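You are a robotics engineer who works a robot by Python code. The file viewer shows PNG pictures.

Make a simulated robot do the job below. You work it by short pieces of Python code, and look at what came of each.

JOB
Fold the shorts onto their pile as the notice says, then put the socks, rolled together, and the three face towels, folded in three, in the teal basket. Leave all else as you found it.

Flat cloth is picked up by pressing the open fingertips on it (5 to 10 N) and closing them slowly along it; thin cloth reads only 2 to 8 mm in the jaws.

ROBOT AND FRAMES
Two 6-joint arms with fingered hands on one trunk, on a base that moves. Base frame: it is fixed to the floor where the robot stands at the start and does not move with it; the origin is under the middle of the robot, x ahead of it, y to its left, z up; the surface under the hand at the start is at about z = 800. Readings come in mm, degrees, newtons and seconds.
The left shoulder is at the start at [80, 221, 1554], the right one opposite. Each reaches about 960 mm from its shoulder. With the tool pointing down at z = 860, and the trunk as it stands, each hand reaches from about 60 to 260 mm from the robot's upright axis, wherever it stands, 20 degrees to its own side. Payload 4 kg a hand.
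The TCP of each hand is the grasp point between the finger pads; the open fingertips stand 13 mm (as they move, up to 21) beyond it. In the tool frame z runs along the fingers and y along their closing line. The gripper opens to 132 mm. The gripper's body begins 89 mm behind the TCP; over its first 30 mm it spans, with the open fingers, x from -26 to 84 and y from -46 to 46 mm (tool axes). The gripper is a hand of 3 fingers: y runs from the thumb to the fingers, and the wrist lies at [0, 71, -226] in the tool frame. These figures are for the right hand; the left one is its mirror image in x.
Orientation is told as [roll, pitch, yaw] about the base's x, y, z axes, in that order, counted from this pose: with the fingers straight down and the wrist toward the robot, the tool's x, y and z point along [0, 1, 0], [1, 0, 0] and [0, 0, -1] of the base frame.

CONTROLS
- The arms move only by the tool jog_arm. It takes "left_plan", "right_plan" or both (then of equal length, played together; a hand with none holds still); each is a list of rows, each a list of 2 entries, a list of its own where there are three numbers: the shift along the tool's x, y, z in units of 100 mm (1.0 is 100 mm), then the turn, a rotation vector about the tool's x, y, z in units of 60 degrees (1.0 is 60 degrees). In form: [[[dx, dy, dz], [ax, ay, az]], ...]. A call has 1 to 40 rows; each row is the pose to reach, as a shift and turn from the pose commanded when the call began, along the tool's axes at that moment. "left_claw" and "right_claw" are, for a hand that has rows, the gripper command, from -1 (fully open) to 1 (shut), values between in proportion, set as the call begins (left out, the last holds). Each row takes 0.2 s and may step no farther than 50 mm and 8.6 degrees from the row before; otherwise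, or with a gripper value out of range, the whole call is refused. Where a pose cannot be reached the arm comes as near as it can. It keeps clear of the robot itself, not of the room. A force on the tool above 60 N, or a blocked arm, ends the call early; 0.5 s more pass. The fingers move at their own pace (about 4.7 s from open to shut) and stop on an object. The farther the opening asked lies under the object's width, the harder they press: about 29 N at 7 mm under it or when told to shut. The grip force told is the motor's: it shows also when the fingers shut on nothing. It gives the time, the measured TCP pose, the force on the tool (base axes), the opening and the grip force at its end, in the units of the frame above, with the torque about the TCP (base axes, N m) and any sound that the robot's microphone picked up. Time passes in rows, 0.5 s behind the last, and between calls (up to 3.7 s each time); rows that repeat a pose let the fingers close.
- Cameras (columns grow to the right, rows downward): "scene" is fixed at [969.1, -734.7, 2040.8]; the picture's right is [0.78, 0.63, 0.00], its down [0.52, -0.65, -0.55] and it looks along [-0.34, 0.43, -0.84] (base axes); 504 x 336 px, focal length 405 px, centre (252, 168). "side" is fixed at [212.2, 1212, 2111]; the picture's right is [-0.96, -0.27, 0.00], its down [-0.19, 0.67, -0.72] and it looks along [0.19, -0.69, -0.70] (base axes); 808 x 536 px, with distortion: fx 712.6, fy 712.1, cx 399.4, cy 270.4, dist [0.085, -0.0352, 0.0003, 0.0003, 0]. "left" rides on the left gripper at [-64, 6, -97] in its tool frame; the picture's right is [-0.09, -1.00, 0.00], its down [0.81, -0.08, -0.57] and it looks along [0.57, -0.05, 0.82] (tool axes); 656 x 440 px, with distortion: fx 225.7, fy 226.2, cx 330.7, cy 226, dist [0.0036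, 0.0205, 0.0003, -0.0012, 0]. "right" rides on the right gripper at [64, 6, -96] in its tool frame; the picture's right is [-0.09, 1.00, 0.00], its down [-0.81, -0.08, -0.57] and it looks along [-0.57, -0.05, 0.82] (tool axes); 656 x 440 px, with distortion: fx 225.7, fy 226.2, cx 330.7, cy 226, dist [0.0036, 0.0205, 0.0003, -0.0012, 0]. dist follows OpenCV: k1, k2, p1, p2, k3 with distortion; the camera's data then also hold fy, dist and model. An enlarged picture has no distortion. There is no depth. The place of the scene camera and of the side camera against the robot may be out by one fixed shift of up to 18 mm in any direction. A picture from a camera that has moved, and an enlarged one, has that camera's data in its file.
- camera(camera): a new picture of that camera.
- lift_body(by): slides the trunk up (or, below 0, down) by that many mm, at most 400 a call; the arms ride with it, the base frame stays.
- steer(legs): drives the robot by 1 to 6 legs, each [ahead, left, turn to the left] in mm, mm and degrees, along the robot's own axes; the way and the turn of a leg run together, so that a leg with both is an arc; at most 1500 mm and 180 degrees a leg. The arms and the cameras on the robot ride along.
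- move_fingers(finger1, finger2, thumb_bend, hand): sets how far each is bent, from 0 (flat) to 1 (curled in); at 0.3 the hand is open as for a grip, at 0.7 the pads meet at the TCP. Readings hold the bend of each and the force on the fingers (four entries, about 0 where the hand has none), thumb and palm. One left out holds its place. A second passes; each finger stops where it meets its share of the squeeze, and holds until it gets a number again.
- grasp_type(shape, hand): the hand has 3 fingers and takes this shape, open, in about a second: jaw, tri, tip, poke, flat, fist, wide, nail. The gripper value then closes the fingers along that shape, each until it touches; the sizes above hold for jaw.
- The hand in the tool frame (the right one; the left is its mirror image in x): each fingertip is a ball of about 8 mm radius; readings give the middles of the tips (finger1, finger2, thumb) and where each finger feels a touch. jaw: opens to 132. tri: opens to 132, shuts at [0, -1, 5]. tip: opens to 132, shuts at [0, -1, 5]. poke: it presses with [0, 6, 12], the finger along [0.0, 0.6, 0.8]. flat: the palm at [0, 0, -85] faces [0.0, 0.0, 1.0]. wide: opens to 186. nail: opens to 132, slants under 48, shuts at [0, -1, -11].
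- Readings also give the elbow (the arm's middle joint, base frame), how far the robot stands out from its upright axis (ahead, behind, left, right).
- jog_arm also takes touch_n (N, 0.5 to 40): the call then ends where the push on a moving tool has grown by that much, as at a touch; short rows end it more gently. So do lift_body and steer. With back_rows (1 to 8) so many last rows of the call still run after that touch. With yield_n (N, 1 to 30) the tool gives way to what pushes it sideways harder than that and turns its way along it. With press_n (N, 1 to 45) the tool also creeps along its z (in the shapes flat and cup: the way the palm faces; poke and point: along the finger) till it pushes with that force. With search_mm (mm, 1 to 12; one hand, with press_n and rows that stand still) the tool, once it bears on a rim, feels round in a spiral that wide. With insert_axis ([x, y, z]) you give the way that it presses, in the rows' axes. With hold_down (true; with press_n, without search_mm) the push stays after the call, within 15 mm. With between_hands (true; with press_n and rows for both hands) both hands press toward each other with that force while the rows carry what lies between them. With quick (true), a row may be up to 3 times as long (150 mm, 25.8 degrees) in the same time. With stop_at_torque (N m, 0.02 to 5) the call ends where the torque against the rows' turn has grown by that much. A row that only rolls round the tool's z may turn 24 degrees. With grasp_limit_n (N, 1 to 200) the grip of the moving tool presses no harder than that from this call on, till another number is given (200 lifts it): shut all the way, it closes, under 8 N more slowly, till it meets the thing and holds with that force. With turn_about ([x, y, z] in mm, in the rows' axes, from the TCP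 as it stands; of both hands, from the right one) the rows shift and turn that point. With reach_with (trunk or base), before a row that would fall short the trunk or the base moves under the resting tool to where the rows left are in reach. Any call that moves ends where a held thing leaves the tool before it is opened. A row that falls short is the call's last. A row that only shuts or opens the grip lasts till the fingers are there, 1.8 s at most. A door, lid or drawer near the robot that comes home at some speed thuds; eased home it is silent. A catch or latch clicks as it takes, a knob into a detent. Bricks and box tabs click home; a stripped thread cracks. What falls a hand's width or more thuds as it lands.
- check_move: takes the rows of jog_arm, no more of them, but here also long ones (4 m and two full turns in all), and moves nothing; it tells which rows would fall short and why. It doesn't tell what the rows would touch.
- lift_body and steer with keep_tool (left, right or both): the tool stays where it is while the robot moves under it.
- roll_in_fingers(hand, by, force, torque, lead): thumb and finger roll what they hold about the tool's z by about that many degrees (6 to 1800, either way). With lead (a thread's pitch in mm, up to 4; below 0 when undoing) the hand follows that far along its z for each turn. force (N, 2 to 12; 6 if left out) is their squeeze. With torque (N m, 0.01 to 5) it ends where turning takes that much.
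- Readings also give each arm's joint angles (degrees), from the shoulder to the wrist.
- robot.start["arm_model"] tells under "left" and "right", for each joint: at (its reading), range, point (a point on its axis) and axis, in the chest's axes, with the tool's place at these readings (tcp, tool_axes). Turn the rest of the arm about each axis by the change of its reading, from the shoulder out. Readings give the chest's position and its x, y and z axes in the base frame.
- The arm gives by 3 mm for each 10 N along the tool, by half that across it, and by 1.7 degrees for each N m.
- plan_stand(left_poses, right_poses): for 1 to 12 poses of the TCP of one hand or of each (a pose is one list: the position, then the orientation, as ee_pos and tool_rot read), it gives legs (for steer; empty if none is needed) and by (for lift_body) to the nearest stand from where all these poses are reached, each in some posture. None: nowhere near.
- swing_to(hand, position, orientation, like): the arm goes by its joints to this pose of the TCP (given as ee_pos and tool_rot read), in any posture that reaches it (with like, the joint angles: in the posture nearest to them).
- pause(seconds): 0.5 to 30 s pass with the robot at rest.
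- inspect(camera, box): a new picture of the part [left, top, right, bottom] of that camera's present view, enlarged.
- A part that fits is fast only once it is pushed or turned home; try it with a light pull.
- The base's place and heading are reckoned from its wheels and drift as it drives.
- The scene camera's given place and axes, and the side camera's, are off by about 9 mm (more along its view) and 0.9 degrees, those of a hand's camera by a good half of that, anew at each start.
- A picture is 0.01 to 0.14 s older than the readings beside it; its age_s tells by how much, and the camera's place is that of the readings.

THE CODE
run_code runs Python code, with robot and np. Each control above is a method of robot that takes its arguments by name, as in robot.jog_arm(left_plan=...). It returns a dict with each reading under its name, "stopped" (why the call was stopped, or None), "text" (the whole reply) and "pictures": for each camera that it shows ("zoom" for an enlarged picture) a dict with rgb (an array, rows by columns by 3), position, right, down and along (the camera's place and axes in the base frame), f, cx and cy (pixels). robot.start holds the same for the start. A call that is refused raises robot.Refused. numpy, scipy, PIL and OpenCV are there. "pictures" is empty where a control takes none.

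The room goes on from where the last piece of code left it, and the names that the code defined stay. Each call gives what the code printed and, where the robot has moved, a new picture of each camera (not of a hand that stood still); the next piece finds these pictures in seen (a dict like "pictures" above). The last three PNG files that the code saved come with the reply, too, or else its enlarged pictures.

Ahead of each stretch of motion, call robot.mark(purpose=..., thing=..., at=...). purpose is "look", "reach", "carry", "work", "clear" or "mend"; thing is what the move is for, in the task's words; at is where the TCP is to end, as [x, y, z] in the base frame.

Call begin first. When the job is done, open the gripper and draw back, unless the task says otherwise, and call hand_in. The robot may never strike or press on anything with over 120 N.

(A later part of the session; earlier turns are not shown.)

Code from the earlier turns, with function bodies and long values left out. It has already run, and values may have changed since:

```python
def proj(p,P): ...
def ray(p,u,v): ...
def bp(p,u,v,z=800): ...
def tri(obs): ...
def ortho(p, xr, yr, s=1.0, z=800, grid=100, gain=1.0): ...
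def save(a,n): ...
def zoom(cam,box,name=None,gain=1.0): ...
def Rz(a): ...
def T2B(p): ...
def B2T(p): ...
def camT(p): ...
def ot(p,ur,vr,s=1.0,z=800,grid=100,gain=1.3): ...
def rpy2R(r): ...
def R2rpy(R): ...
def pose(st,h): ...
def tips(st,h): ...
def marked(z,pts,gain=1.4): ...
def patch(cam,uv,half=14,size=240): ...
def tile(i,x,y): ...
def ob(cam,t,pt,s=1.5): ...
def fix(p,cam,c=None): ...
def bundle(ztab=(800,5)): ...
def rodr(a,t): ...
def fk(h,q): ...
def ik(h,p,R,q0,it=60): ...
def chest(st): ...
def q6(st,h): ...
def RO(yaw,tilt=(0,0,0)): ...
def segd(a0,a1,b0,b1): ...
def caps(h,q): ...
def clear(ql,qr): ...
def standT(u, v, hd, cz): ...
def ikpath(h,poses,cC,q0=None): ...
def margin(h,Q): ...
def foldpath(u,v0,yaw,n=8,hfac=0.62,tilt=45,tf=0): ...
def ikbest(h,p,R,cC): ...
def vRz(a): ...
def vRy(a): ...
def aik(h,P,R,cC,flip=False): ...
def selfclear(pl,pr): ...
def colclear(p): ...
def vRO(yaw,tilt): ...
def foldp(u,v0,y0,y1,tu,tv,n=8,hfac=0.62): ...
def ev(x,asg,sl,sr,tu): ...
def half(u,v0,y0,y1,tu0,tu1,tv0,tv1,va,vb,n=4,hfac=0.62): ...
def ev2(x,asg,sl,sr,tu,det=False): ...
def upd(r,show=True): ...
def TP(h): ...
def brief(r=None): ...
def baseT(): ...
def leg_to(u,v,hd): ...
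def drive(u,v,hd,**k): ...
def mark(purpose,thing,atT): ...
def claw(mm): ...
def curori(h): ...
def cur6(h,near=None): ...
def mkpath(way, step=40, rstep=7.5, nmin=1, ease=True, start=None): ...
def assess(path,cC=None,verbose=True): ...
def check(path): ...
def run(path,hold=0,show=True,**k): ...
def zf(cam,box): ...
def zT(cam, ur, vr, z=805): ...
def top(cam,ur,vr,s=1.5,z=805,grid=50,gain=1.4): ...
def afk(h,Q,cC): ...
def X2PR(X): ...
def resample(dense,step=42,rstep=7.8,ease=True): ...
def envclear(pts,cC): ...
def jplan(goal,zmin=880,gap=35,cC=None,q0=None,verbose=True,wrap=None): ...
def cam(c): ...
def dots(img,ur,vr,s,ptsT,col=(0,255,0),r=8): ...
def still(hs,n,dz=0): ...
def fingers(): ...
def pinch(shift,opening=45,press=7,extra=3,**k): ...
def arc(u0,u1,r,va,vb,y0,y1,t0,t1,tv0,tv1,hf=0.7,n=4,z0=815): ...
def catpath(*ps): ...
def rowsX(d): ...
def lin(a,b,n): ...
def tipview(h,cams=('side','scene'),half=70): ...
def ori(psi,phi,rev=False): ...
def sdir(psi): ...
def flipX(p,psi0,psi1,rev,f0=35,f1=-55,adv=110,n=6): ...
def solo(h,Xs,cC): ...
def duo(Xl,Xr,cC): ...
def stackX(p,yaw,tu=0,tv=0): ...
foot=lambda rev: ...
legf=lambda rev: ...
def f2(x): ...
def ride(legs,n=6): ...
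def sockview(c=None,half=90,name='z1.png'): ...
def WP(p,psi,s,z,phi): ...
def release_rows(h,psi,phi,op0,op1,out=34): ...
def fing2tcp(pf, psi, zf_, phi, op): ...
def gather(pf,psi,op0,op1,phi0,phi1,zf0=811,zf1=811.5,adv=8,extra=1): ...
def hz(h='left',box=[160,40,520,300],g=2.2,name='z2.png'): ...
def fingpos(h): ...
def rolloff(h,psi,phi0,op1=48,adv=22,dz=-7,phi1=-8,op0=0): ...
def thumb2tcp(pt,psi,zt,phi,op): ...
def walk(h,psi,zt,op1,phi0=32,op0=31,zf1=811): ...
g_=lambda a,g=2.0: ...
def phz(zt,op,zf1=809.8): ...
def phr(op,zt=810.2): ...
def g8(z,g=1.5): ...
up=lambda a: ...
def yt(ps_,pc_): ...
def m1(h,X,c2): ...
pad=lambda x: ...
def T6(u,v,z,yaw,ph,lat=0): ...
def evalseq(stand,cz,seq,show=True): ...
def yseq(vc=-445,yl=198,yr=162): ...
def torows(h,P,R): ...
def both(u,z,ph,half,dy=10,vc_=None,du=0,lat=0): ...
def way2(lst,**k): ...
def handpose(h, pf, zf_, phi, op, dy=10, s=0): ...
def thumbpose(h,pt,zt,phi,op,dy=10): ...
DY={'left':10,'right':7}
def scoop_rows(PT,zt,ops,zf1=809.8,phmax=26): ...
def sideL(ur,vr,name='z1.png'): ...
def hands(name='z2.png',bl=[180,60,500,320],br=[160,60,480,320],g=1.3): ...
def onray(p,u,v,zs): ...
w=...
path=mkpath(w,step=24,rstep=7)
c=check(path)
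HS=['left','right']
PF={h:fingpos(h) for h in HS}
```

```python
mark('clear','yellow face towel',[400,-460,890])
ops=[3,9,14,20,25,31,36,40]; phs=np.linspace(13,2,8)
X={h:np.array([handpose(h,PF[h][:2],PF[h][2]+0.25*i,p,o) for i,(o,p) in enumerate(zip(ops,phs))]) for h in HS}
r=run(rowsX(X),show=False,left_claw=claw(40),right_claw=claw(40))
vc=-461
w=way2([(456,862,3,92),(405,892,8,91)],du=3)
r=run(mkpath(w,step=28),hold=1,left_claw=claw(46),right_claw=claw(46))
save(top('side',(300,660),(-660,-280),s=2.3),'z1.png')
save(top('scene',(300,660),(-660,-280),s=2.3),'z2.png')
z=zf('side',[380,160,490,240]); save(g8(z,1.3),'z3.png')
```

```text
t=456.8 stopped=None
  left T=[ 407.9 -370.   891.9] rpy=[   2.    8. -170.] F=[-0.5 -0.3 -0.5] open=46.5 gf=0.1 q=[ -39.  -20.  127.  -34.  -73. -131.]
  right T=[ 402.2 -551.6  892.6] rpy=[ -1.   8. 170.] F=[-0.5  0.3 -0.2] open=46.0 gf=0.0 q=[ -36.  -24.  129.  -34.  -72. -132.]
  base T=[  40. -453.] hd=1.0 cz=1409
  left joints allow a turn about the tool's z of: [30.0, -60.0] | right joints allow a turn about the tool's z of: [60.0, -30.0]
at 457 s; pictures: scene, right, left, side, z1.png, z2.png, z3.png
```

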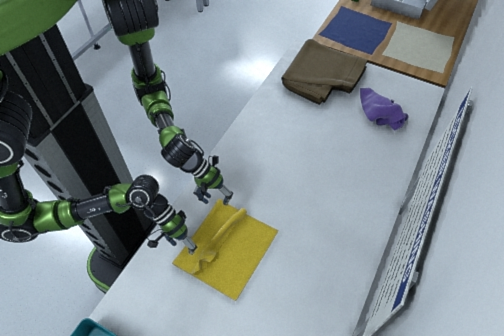

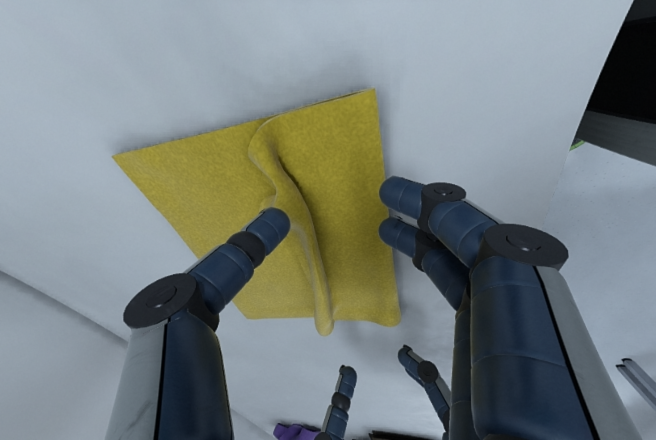

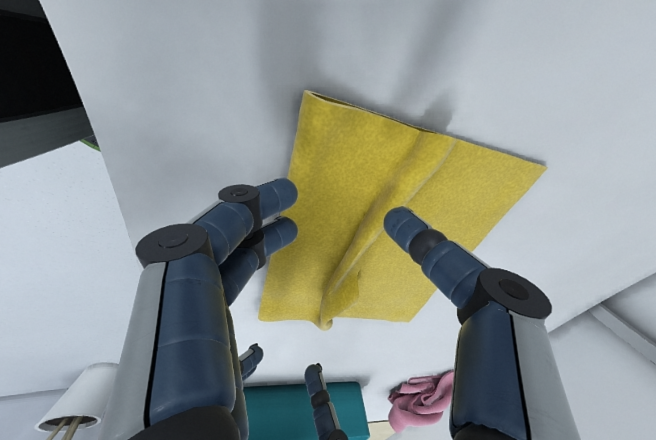

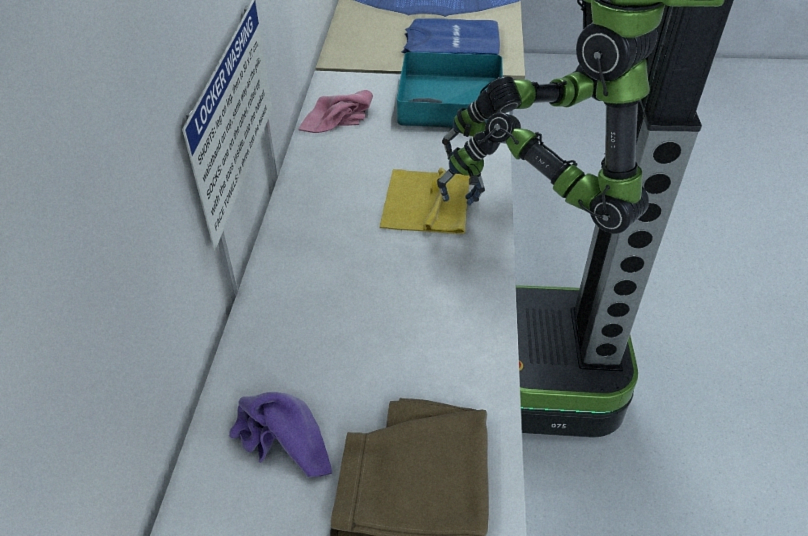

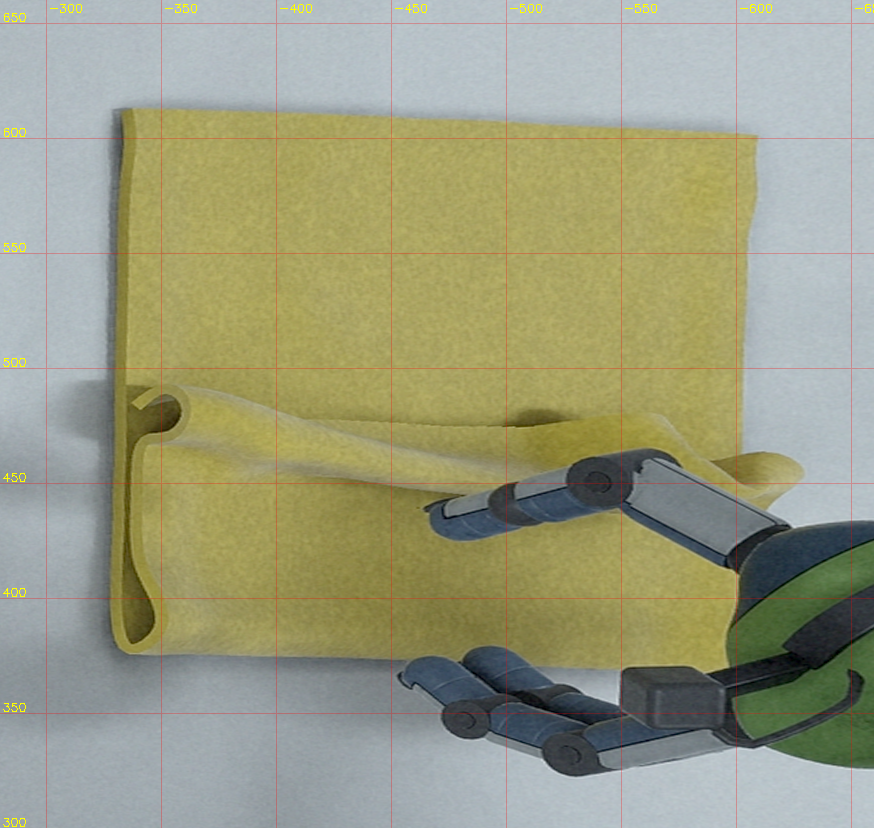

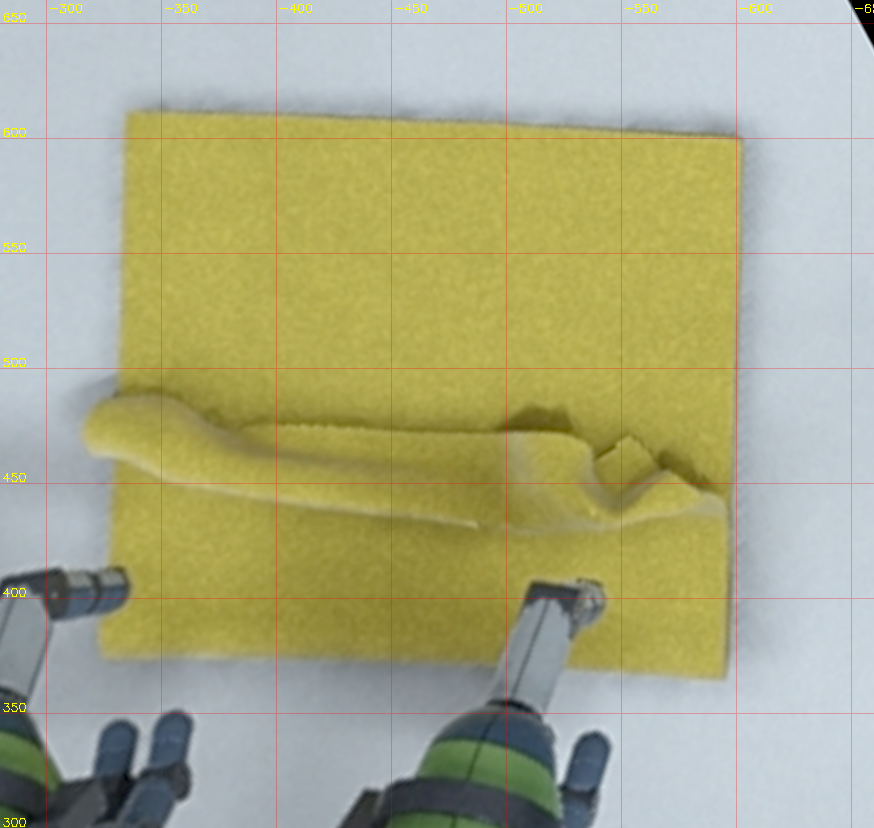

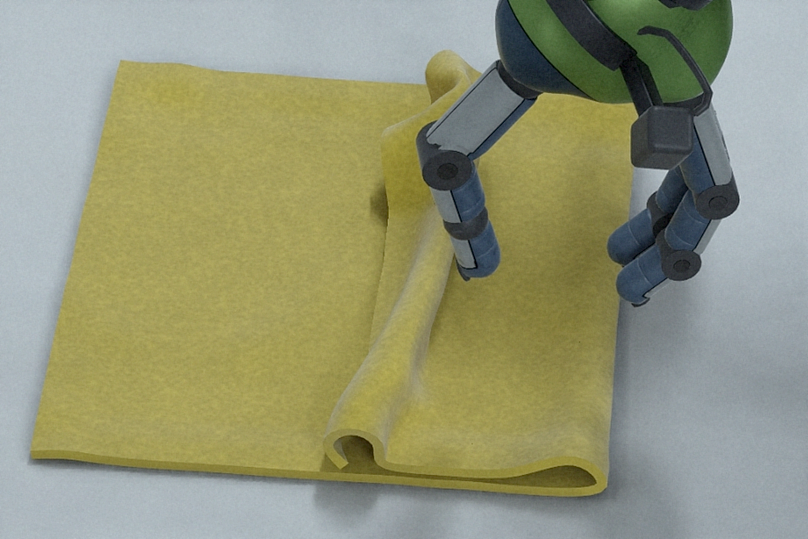

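```python
z=zf('side',[375,205,475,245]); save(g8(z,1.3),'z3.png')
s=sideL((350,630),(-345,-320))
```

```text
at 457 s; pictures: z3.png, z1.png
```

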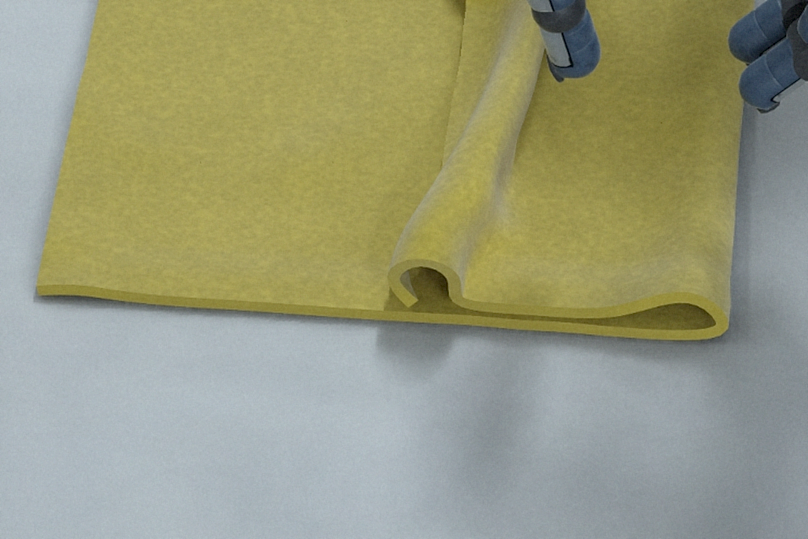

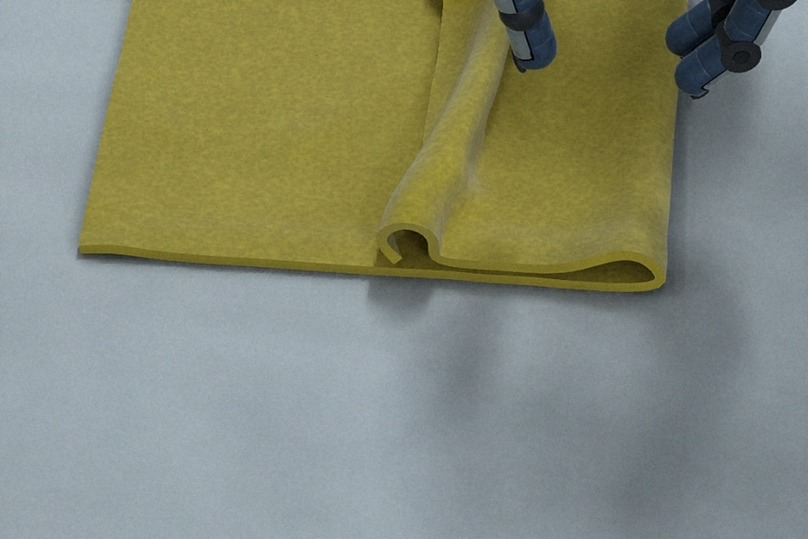

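```python
def prof(z,pts,vfun):
    out=[]
    for (x,y) in pts:
        o=B2T(np.asarray(z['position'],float)); d=B2T(ray(z,x,y))
        v=-330
        for k in range(3):
            P=o+d*(v-o[1])/d[1]; v=vfun(P[0])
        out.append(P)
    out=np.array(out); s=np.r_[0,np.cumsum(np.linalg.norm(np.diff(out,axis=0),axis=1))]
    for p,si in zip(out,s): print(p.round(0),round(si))
    return out
pts=[(37,290),(120,299),(380,314),(600,328),(700,335),(720,330),(723,317),(707,301),(680,297),(630,307),(590,312),(480,307),(457,298),(453,277),(440,266),(415,264),(396,274),(397,288),(413,305)]
P=prof(z,pts,lambda u:-327-(u-377)*6/236)
```

```text
[ 612. -333.  807.] 0
[ 583. -332.  806.] 29
[ 494. -330.  807.] 118
[ 419. -328.  808.] 193
[ 385. -327.  808.] 227
[ 379. -327.  811.] 234
[ 378. -327.  817.] 240
[ 384. -327.  824.] 249
[ 393. -327.  825.] 258
[ 409. -328.  819.] 276
[ 423. -328.  815.] 290
[ 460. -329.  814.] 327
[ 468. -329.  817.] 335
[ 470. -329.  826.] 345
[ 474. -329.  831.] 351
[ 483. -330.  831.] 360
[ 489. -330.  826.] 368
[ 489. -330.  820.] 374
[ 483. -330.  812.] 383
at 457 s; pictures: none, as the robot has not moved
```

```python
print(DY)
DY={'left':10,'right':10}
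mark('work','yellow face towel',[380,-461,820])
PT={'left':(434,-371),'right':(423,-553)}
X0={h:thumbpose(h,PT[h],816.5,2,66,10) for h in HS}
Xa={h:thumbpose(h,(PT[h][0]-3,PT[h][1]),840,3,66,10) for h in HS}
print(X0)
evalseq((40,-453,1),1409,[('a',X0['left'],X0['right']),('b',*[thumbpose(h,(PT[h][0]-40,PT[h][1]),816,6,46,10) for h in HS]),('c',*[thumbpose(h,(PT[h][0]-40,PT[h][1]),816,16,6,10) for h in HS])])
r=run(mkpath({h:[Xa[h],X0[h]] for h in HS},step=18),hold=3,left_claw=claw(66),right_claw=claw(66)); fingers()
z=zf('side',[375,170,495,250]); save(g8(z,1.3),'z3.png')
```

```text
{'left': 10, 'right': 7}
{'left': array([ 393. , -378.2,  819.1,  190. ,    0. ,   -2. ]), 'right': array([ 382. , -545.8,  819.1,  170. ,    0. ,   -2. ])}
a        L  31(J3) R  28(J3) gap  23 col  91 env   1 [ -40.  -20.  116.  -33.  -68. -127.] [ -37.  -24.  119.  -32.  -67. -127.]
b        L  29(J3) R  26(J3) gap  27 col 104 env  -1 [ -47.  -25.  118.  -39.  -68. -117.] [ -44.  -29.  121.  -40.  -66. -116.]
c        L  31(J3) R  29(J3) gap  34 col 106 env  -1 [ -49.  -27.  116.  -51.  -62. -106.] [ -47.  -31.  118.  -52.  -61. -105.]
t=458.5 stopped=None
  left T=[ 392.6 -378.   819.1] rpy=[   0.    2. -170.] F=[-0.5 -0.1  0.3] open=65.0 gf=0.1 q=[ -40.  -20.  116.  -33.  -69. -126.]
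  right T=[ 382.2 -546.   818.9] rpy=[ -1.   2. 170.] F=[-0.5  0.8  0.6] open=65.0 gf=0.0 q=[ -36.  -24.  119.  -32.  -66. -127.]
  base T=[  40. -453.] hd=1.0 cz=1410
  left joints allow a turn about the tool's z of: [30.0, -70.0] | right joints allow a turn about the tool's z of: [70.0, -30.0]
left tips [[350.0, -374.0, 812.0], [356.0, -396.0, 812.0], [434.0, -371.0, 818.0]] ff [0.1, 0.0, 0.1, 0.0, 0.0, 0.1]
right tips [[340.0, -550.0, 812.0], [344.0, -527.0, 813.0], [423.0, -553.0, 816.0]] ff [0.0, 0.1, 0.0, 0.0, 0.1, 0.0]
at 459 s; pictures: scene, right, left, side, z3.png
```

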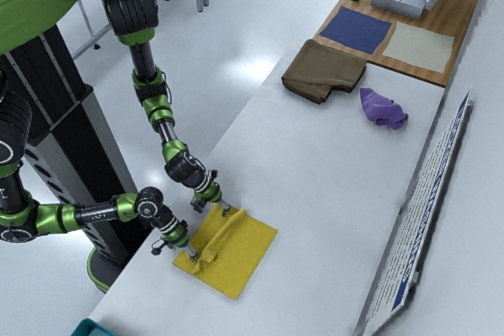

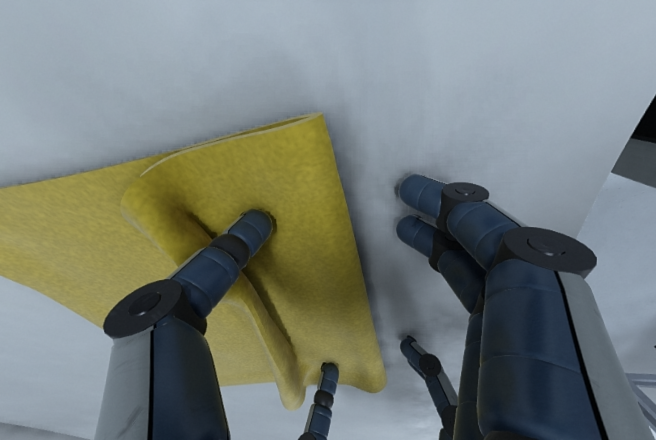

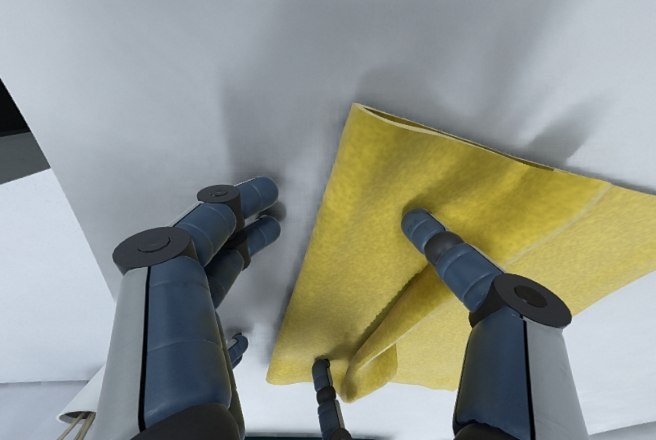

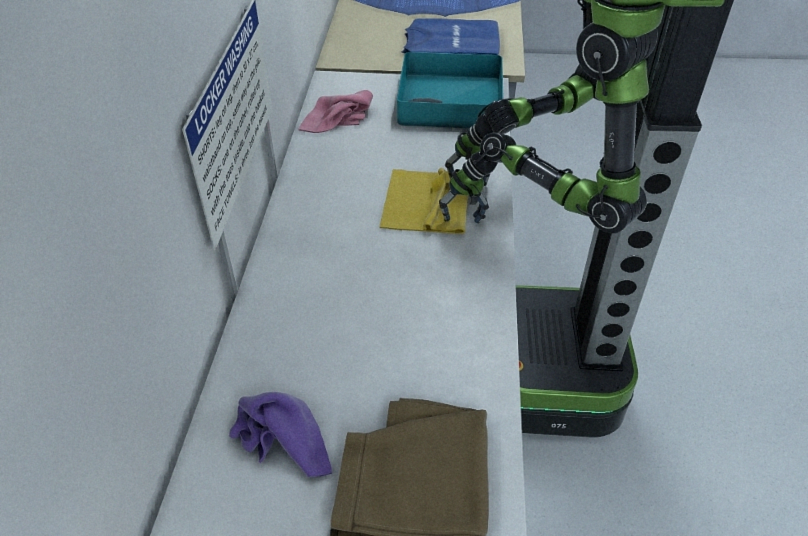

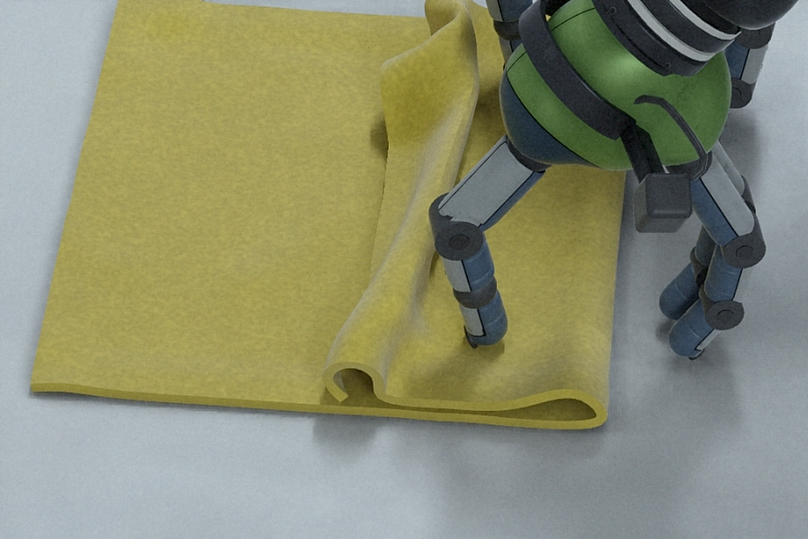

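```python
ZT={'left':813.8,'right':814.8}
ds=[0,0,5,13,22,30,36,38]; ops=[66,61,55,50,46,46,46,46]
X={h:np.array([thumbpose(h,(PT[h][0]-d,PT[h][1]+d*0.04),ZT[h],1.2,o,10) for d,o in zip(ds,ops)]) for h in HS}
r=run(rowsX(X),hold=2,left_claw=claw(46),right_claw=claw(46)); fingers()
z=zf('side',[375,170,495,250]); save(g8(z,1.3),'z3.png')
save(top('scene',(300,660),(-660,-280),s=2.3),'z2.png')
```

```text
t=461.1 stopped=None
  left T=[ 365.2 -375.   817.9] rpy=[   0.    1. -170.] F=[ 0.5 -0.5  2.6] open=45.5 gf=0.1 q=[ -43.  -23.  118.  -33.  -70. -124.]
  right T=[ 353.9 -545.7  818.3] rpy=[  0.   1. 170.] F=[0.9 0.3 2.7] open=46.0 gf=0.0 q=[ -41.  -27.  120.  -34.  -69. -123.]
  base T=[  40. -453.] hd=1.0 cz=1410
  left joints allow a turn about the tool's z of: [30.0, -60.0] | right joints allow a turn about the tool's z of: [70.0, -30.0]
left tips [[333.0, -368.0, 813.0], [336.0, -392.0, 812.0], [397.0, -369.0, 815.0]] ff [0.0, 0.0, 0.0, 0.0, 0.1, 0.0]
right tips [[321.0, -553.0, 813.0], [325.0, -529.0, 813.0], [387.0, -551.0, 815.0]] ff [0.0, 0.0, 0.0, 0.0, 0.1, 0.1]
at 461 s; pictures: scene, right, left, side, z3.png, z2.png
```

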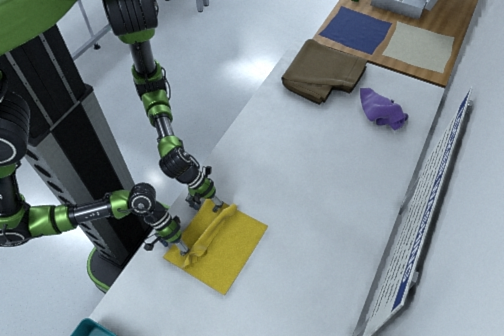

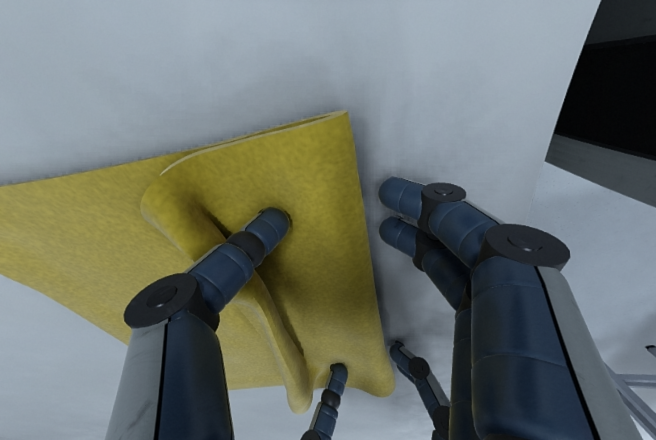

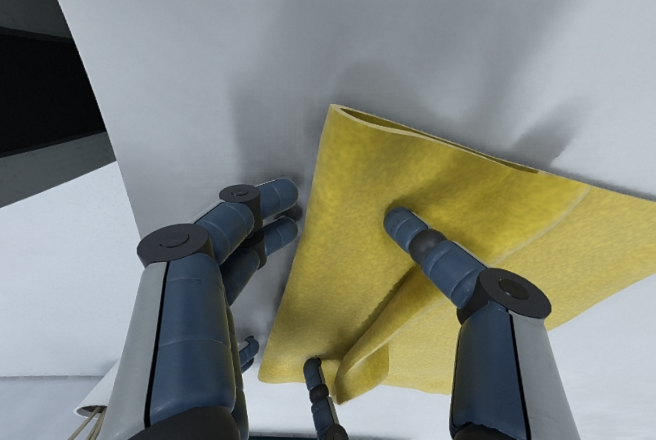

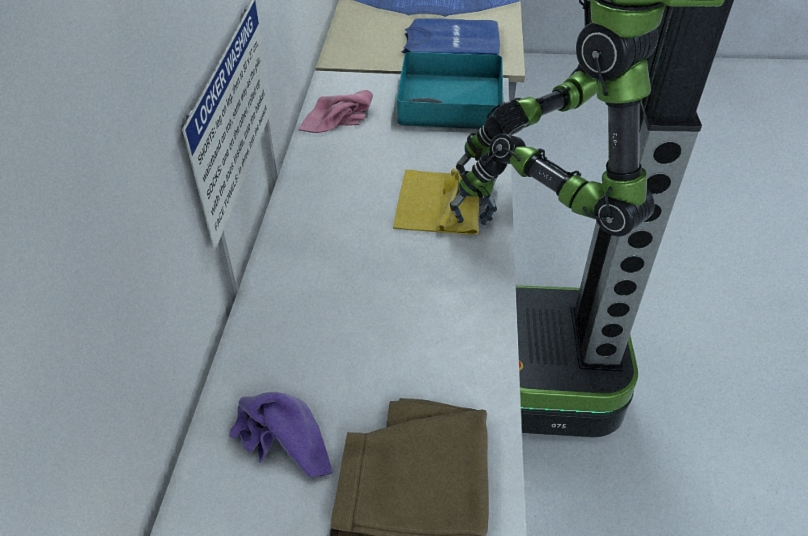

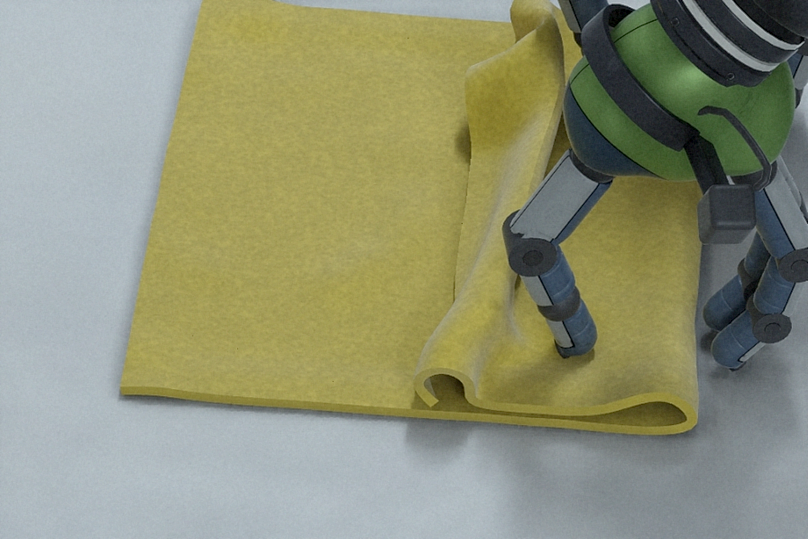

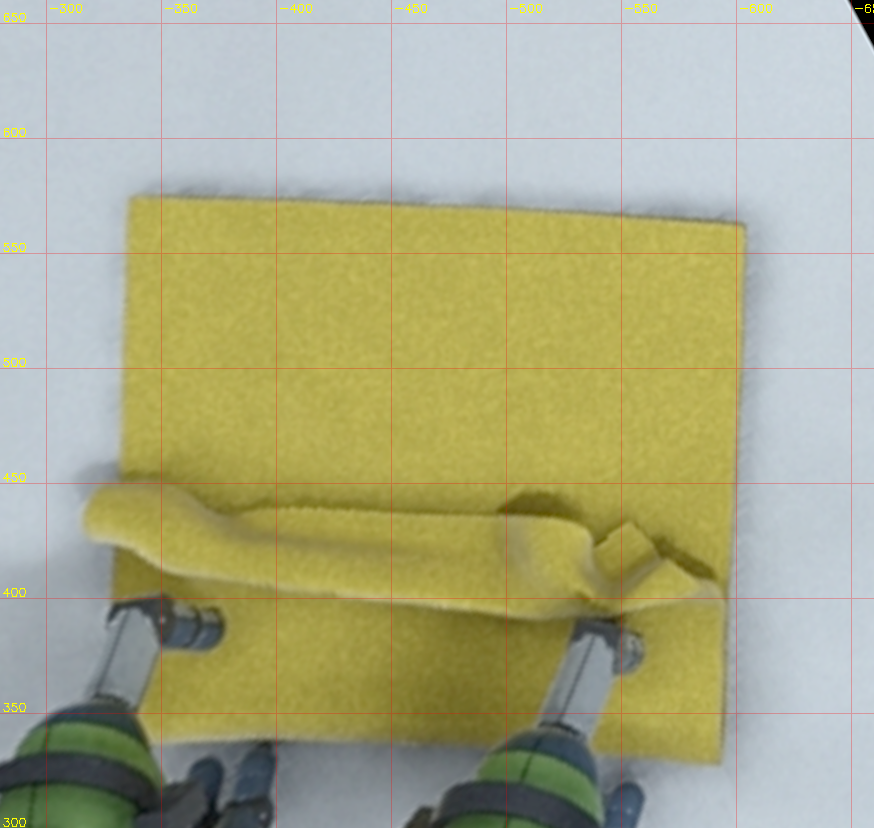

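```python
mark('reach','yellow face towel',[388,-460,818])
PT={'left':(397,-369.5),'right':(386,-551.5)}
ops=[46,46,42,36,31,25,20,15,11,9,8,8,8]
X=scoop_rows(PT,815.0,ops)
print(X['left'].round(1))
r=run(rowsX({h:X[h][:1] for h in HS}),show=False)
r=run(rowsX({h:X[h][1:] for h in HS}),left_claw=1,right_claw=1); fingers()
z=zf('side',[375,170,495,250]); save(g8(z,1.3),'z3.png')
a,b=hands(g=1.0)
```

```text
[[ 365.8 -375.   816.4  190.     0.    -4.8]
 [ 365.8 -375.   816.4  190.     0.    -4.8]
 [ 367.7 -374.6  816.4  190.     0.    -5.1]
 [ 370.6 -374.1  816.4  190.     0.    -5.7]
 [ 373.1 -373.7  816.4  190.     0.    -6.3]
 [ 376.  -373.1  816.4  190.     0.    -7.2]
 [ 378.4 -372.7  816.4  190.     0.    -8.2]
 [ 380.8 -372.3  816.3  190.     0.    -9.5]
 [ 382.7 -371.9  816.3  190.     0.   -10.9]
 [ 383.7 -371.8  816.3  190.     0.   -11.8]
 [ 384.1 -371.7  816.3  190.     0.   -12.3]
 [ 384.1 -371.7  816.3  190.     0.   -12.3]
 [ 384.1 -371.7  816.3  190.     0.   -12.3]]
t=464.7 stopped=None
  left T=[ 384.5 -373.3  816.3] rpy=[   2.   12. -170.] F=[-1.2 -3.7  1.3] open=3.9 gf=28.9 q=[ -46.  -25.  116.  -45.  -62. -113.]
  right T=[ 374.  -548.   816.9] rpy=[ -2.  12. 170.] F=[-0.3  2.6  2.6] open=3.1 gf=29.3 q=[ -44.  -29.  119.  -46.  -61. -111.]
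  base T=[  40. -453.] hd=1.0 cz=1409
  left joints allow a turn about the tool's z of: [30.0, -80.0] | right joints allow a turn about the tool's z of: [80.0, -30.0]
left tips [[378.0, -363.0, 810.0], [381.0, -387.0, 812.0], [399.0, -370.0, 815.0]] ff [0.1, 0.1, 0.1, 0.0, 0.1, 0.1]
right tips [[368.0, -559.0, 809.0], [371.0, -535.0, 812.0], [388.0, -551.0, 816.0]] ff [0.0, 0.0, 0.0, 0.0, 0.0, 0.0]
at 465 s; pictures: scene, right, left, side, z3.png, z2.png
```

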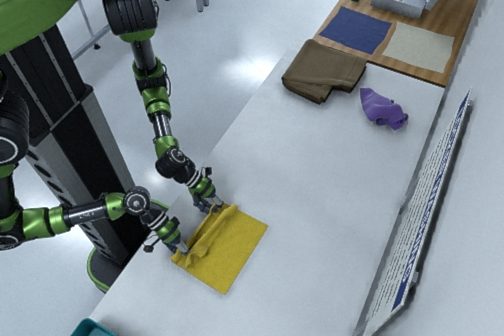

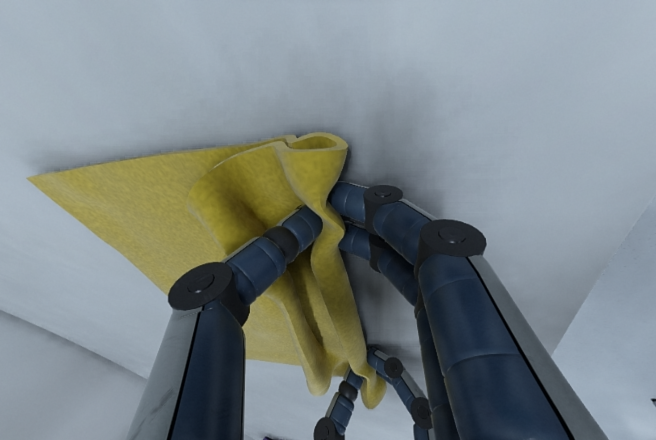

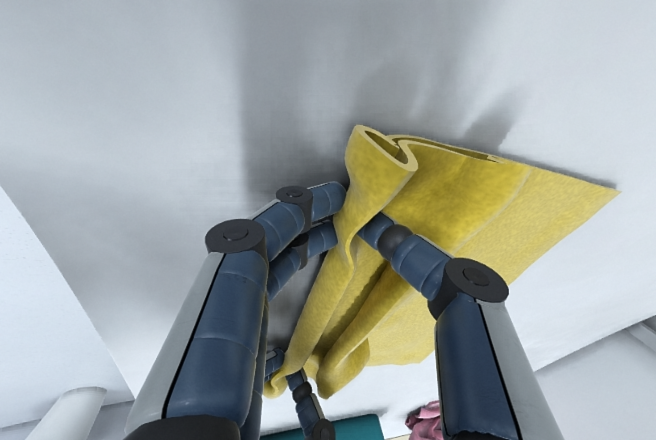

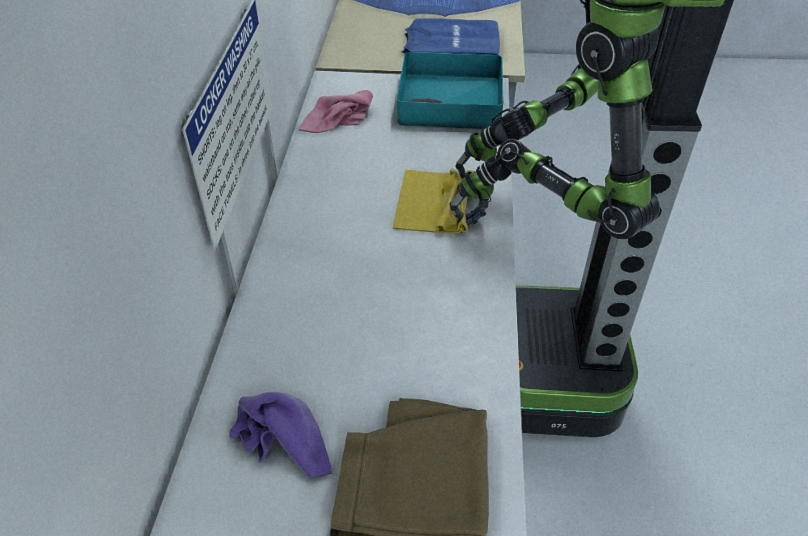

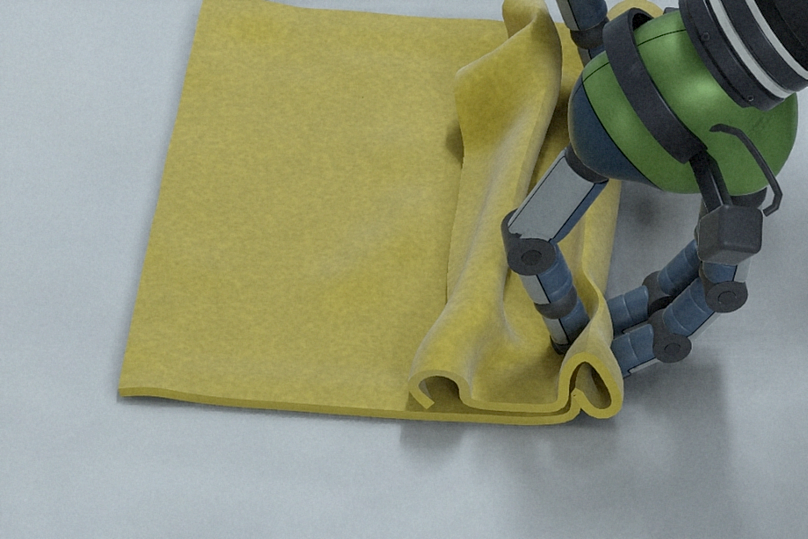

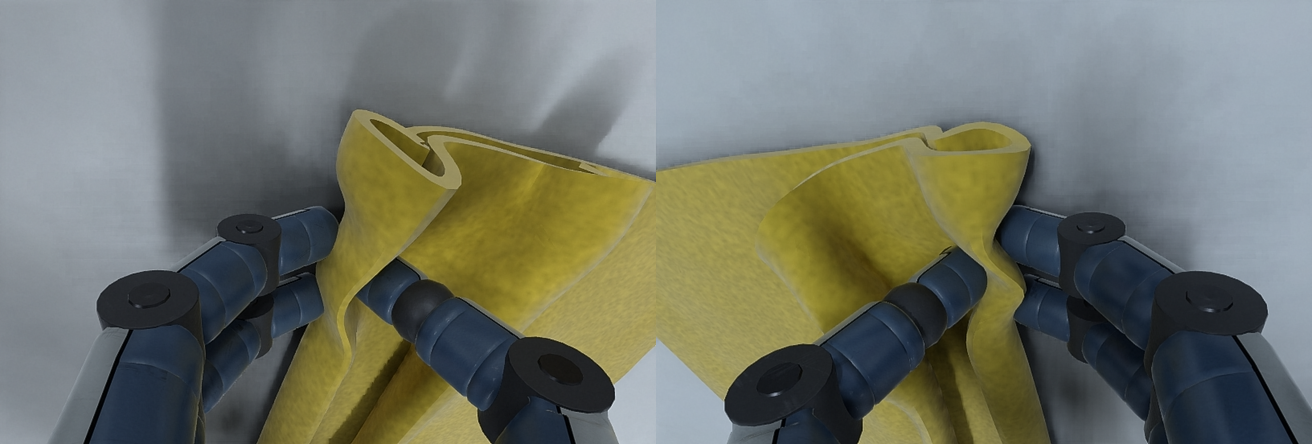

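```python
mark('work','yellow face towel',[548,-467,838])
w={h:[] for h in HS}
for (u,z,ph) in [(388,858,9),(415,900,3),(446,925,-6)]:
    l,rr=both(u,z,ph,87.5,du=5.5,vc_=-460.6-0.045*(u-379)); w['left'].append(l); w['right'].append(rr)
r=run(mkpath(w,step=24),hold=2)
z=zf('side',[375,150,495,250]); save(g8(z,1.3),'z3.png')
a,b=hands(bl=[130,60,560,440],br=[100,60,530,440],g=1.0)
z=zf('scene',[160,180,280,300]); save(g8(z,1.3),'z1.png')
```

```text
t=466.9 stopped=None
  left T=[ 452.  -375.9  923.6] rpy=[  -1.   -6. -170.] F=[-0.5 -4.3 -0.1] open=4.4 gf=28.7 q=[ -30.   -5.  122.  -21.  -90. -147.]
  right T=[ 441.4 -551.3  922.8] rpy=[  1.  -6. 170.] F=[-0.2  4.8 -0.4] open=3.4 gf=29.2 q=[ -25.   -9.  126.  -20.  -89. -149.]
  base T=[  40. -453.] hd=1.0 cz=1409
  left joints allow a turn about the tool's z of: [20.0, -40.0] | right joints allow a turn about the tool's z of: [50.0, -20.0]
at 467 s; pictures: scene, right, left, side, z3.png, z2.png, z1.png
```

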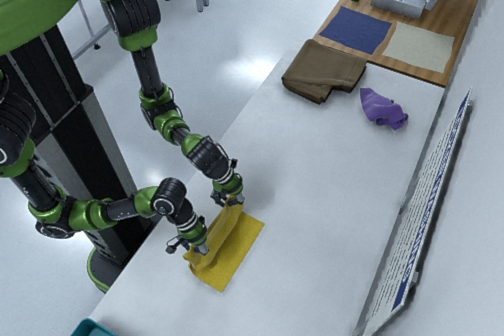

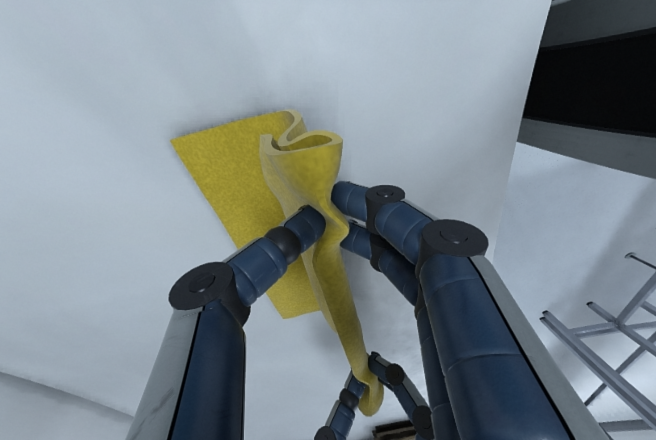

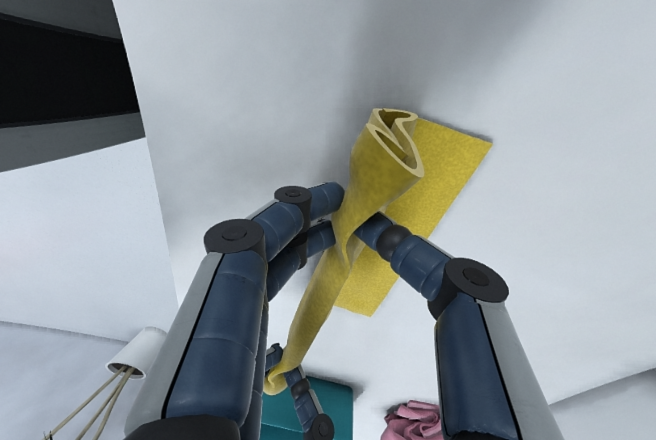

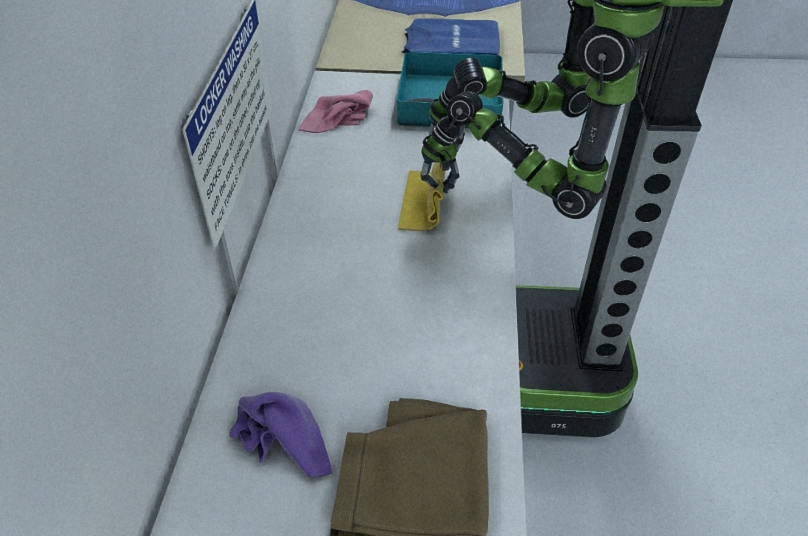

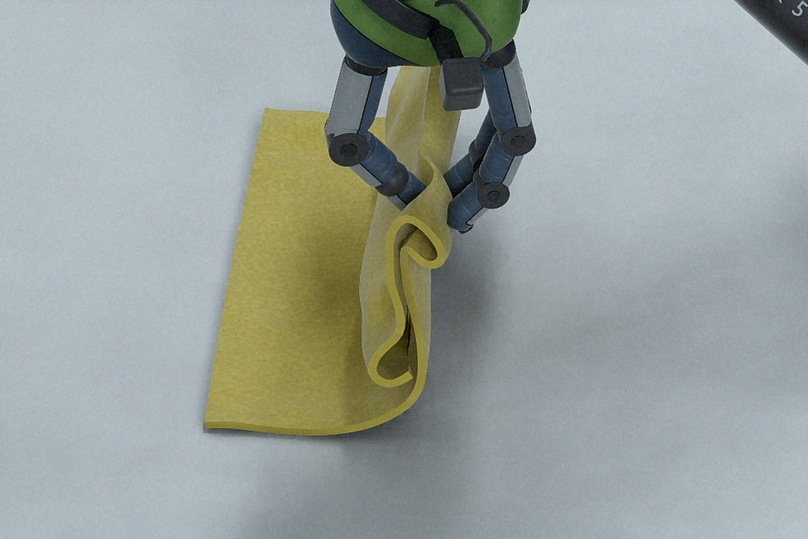

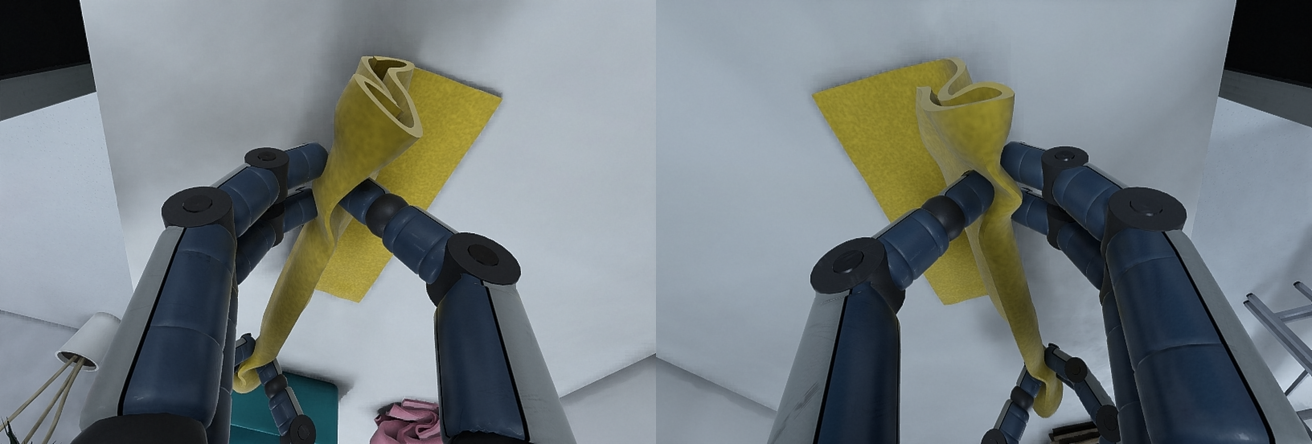

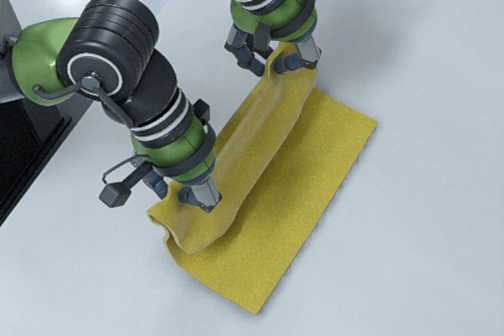

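```python
def wy(lst,half,du,v0,u0,slope):
    w={h:[] for h in HS}
    for (u,z,ph) in lst:
        l,rr=both(u,z,ph,half,du=du,vc_=v0+slope*(u-u0)); w['left'].append(l); w['right'].append(rr)
    return w
r=run(mkpath(wy([(482,932,10)],86,5.5,-460.6,379,-0.045),step=24),hold=2)
z=zf('side',[375,150,495,250]); save(g8(z,1.3),'z3.png')
z=zf('scene',[160,180,280,300]); save(g8(z,1.3),'z1.png')
```

```text
t=468.3 stopped=None
  left T=[ 487.6 -378.4  932.2] rpy=[   2.   10. -170.] F=[-0.9 -2.5 -1. ] open=4.7 gf=29.2 q=[ -32.   -9.  124.  -30.  -75. -141.]
  right T=[ 476.1 -552.2  932.2] rpy=[ -1.  10. 170.] F=[-0.6  2.8  0.2] open=3.6 gf=29.0 q=[ -28.  -13.  128.  -29.  -74. -143.]
  base T=[  40. -453.] hd=1.0 cz=1409
  left joints allow a turn about the tool's z of: [20.0, -60.0] | right joints allow a turn about the tool's z of: [60.0, -20.0]
at 469 s; pictures: scene, right, left, side, z3.png, z1.png
```

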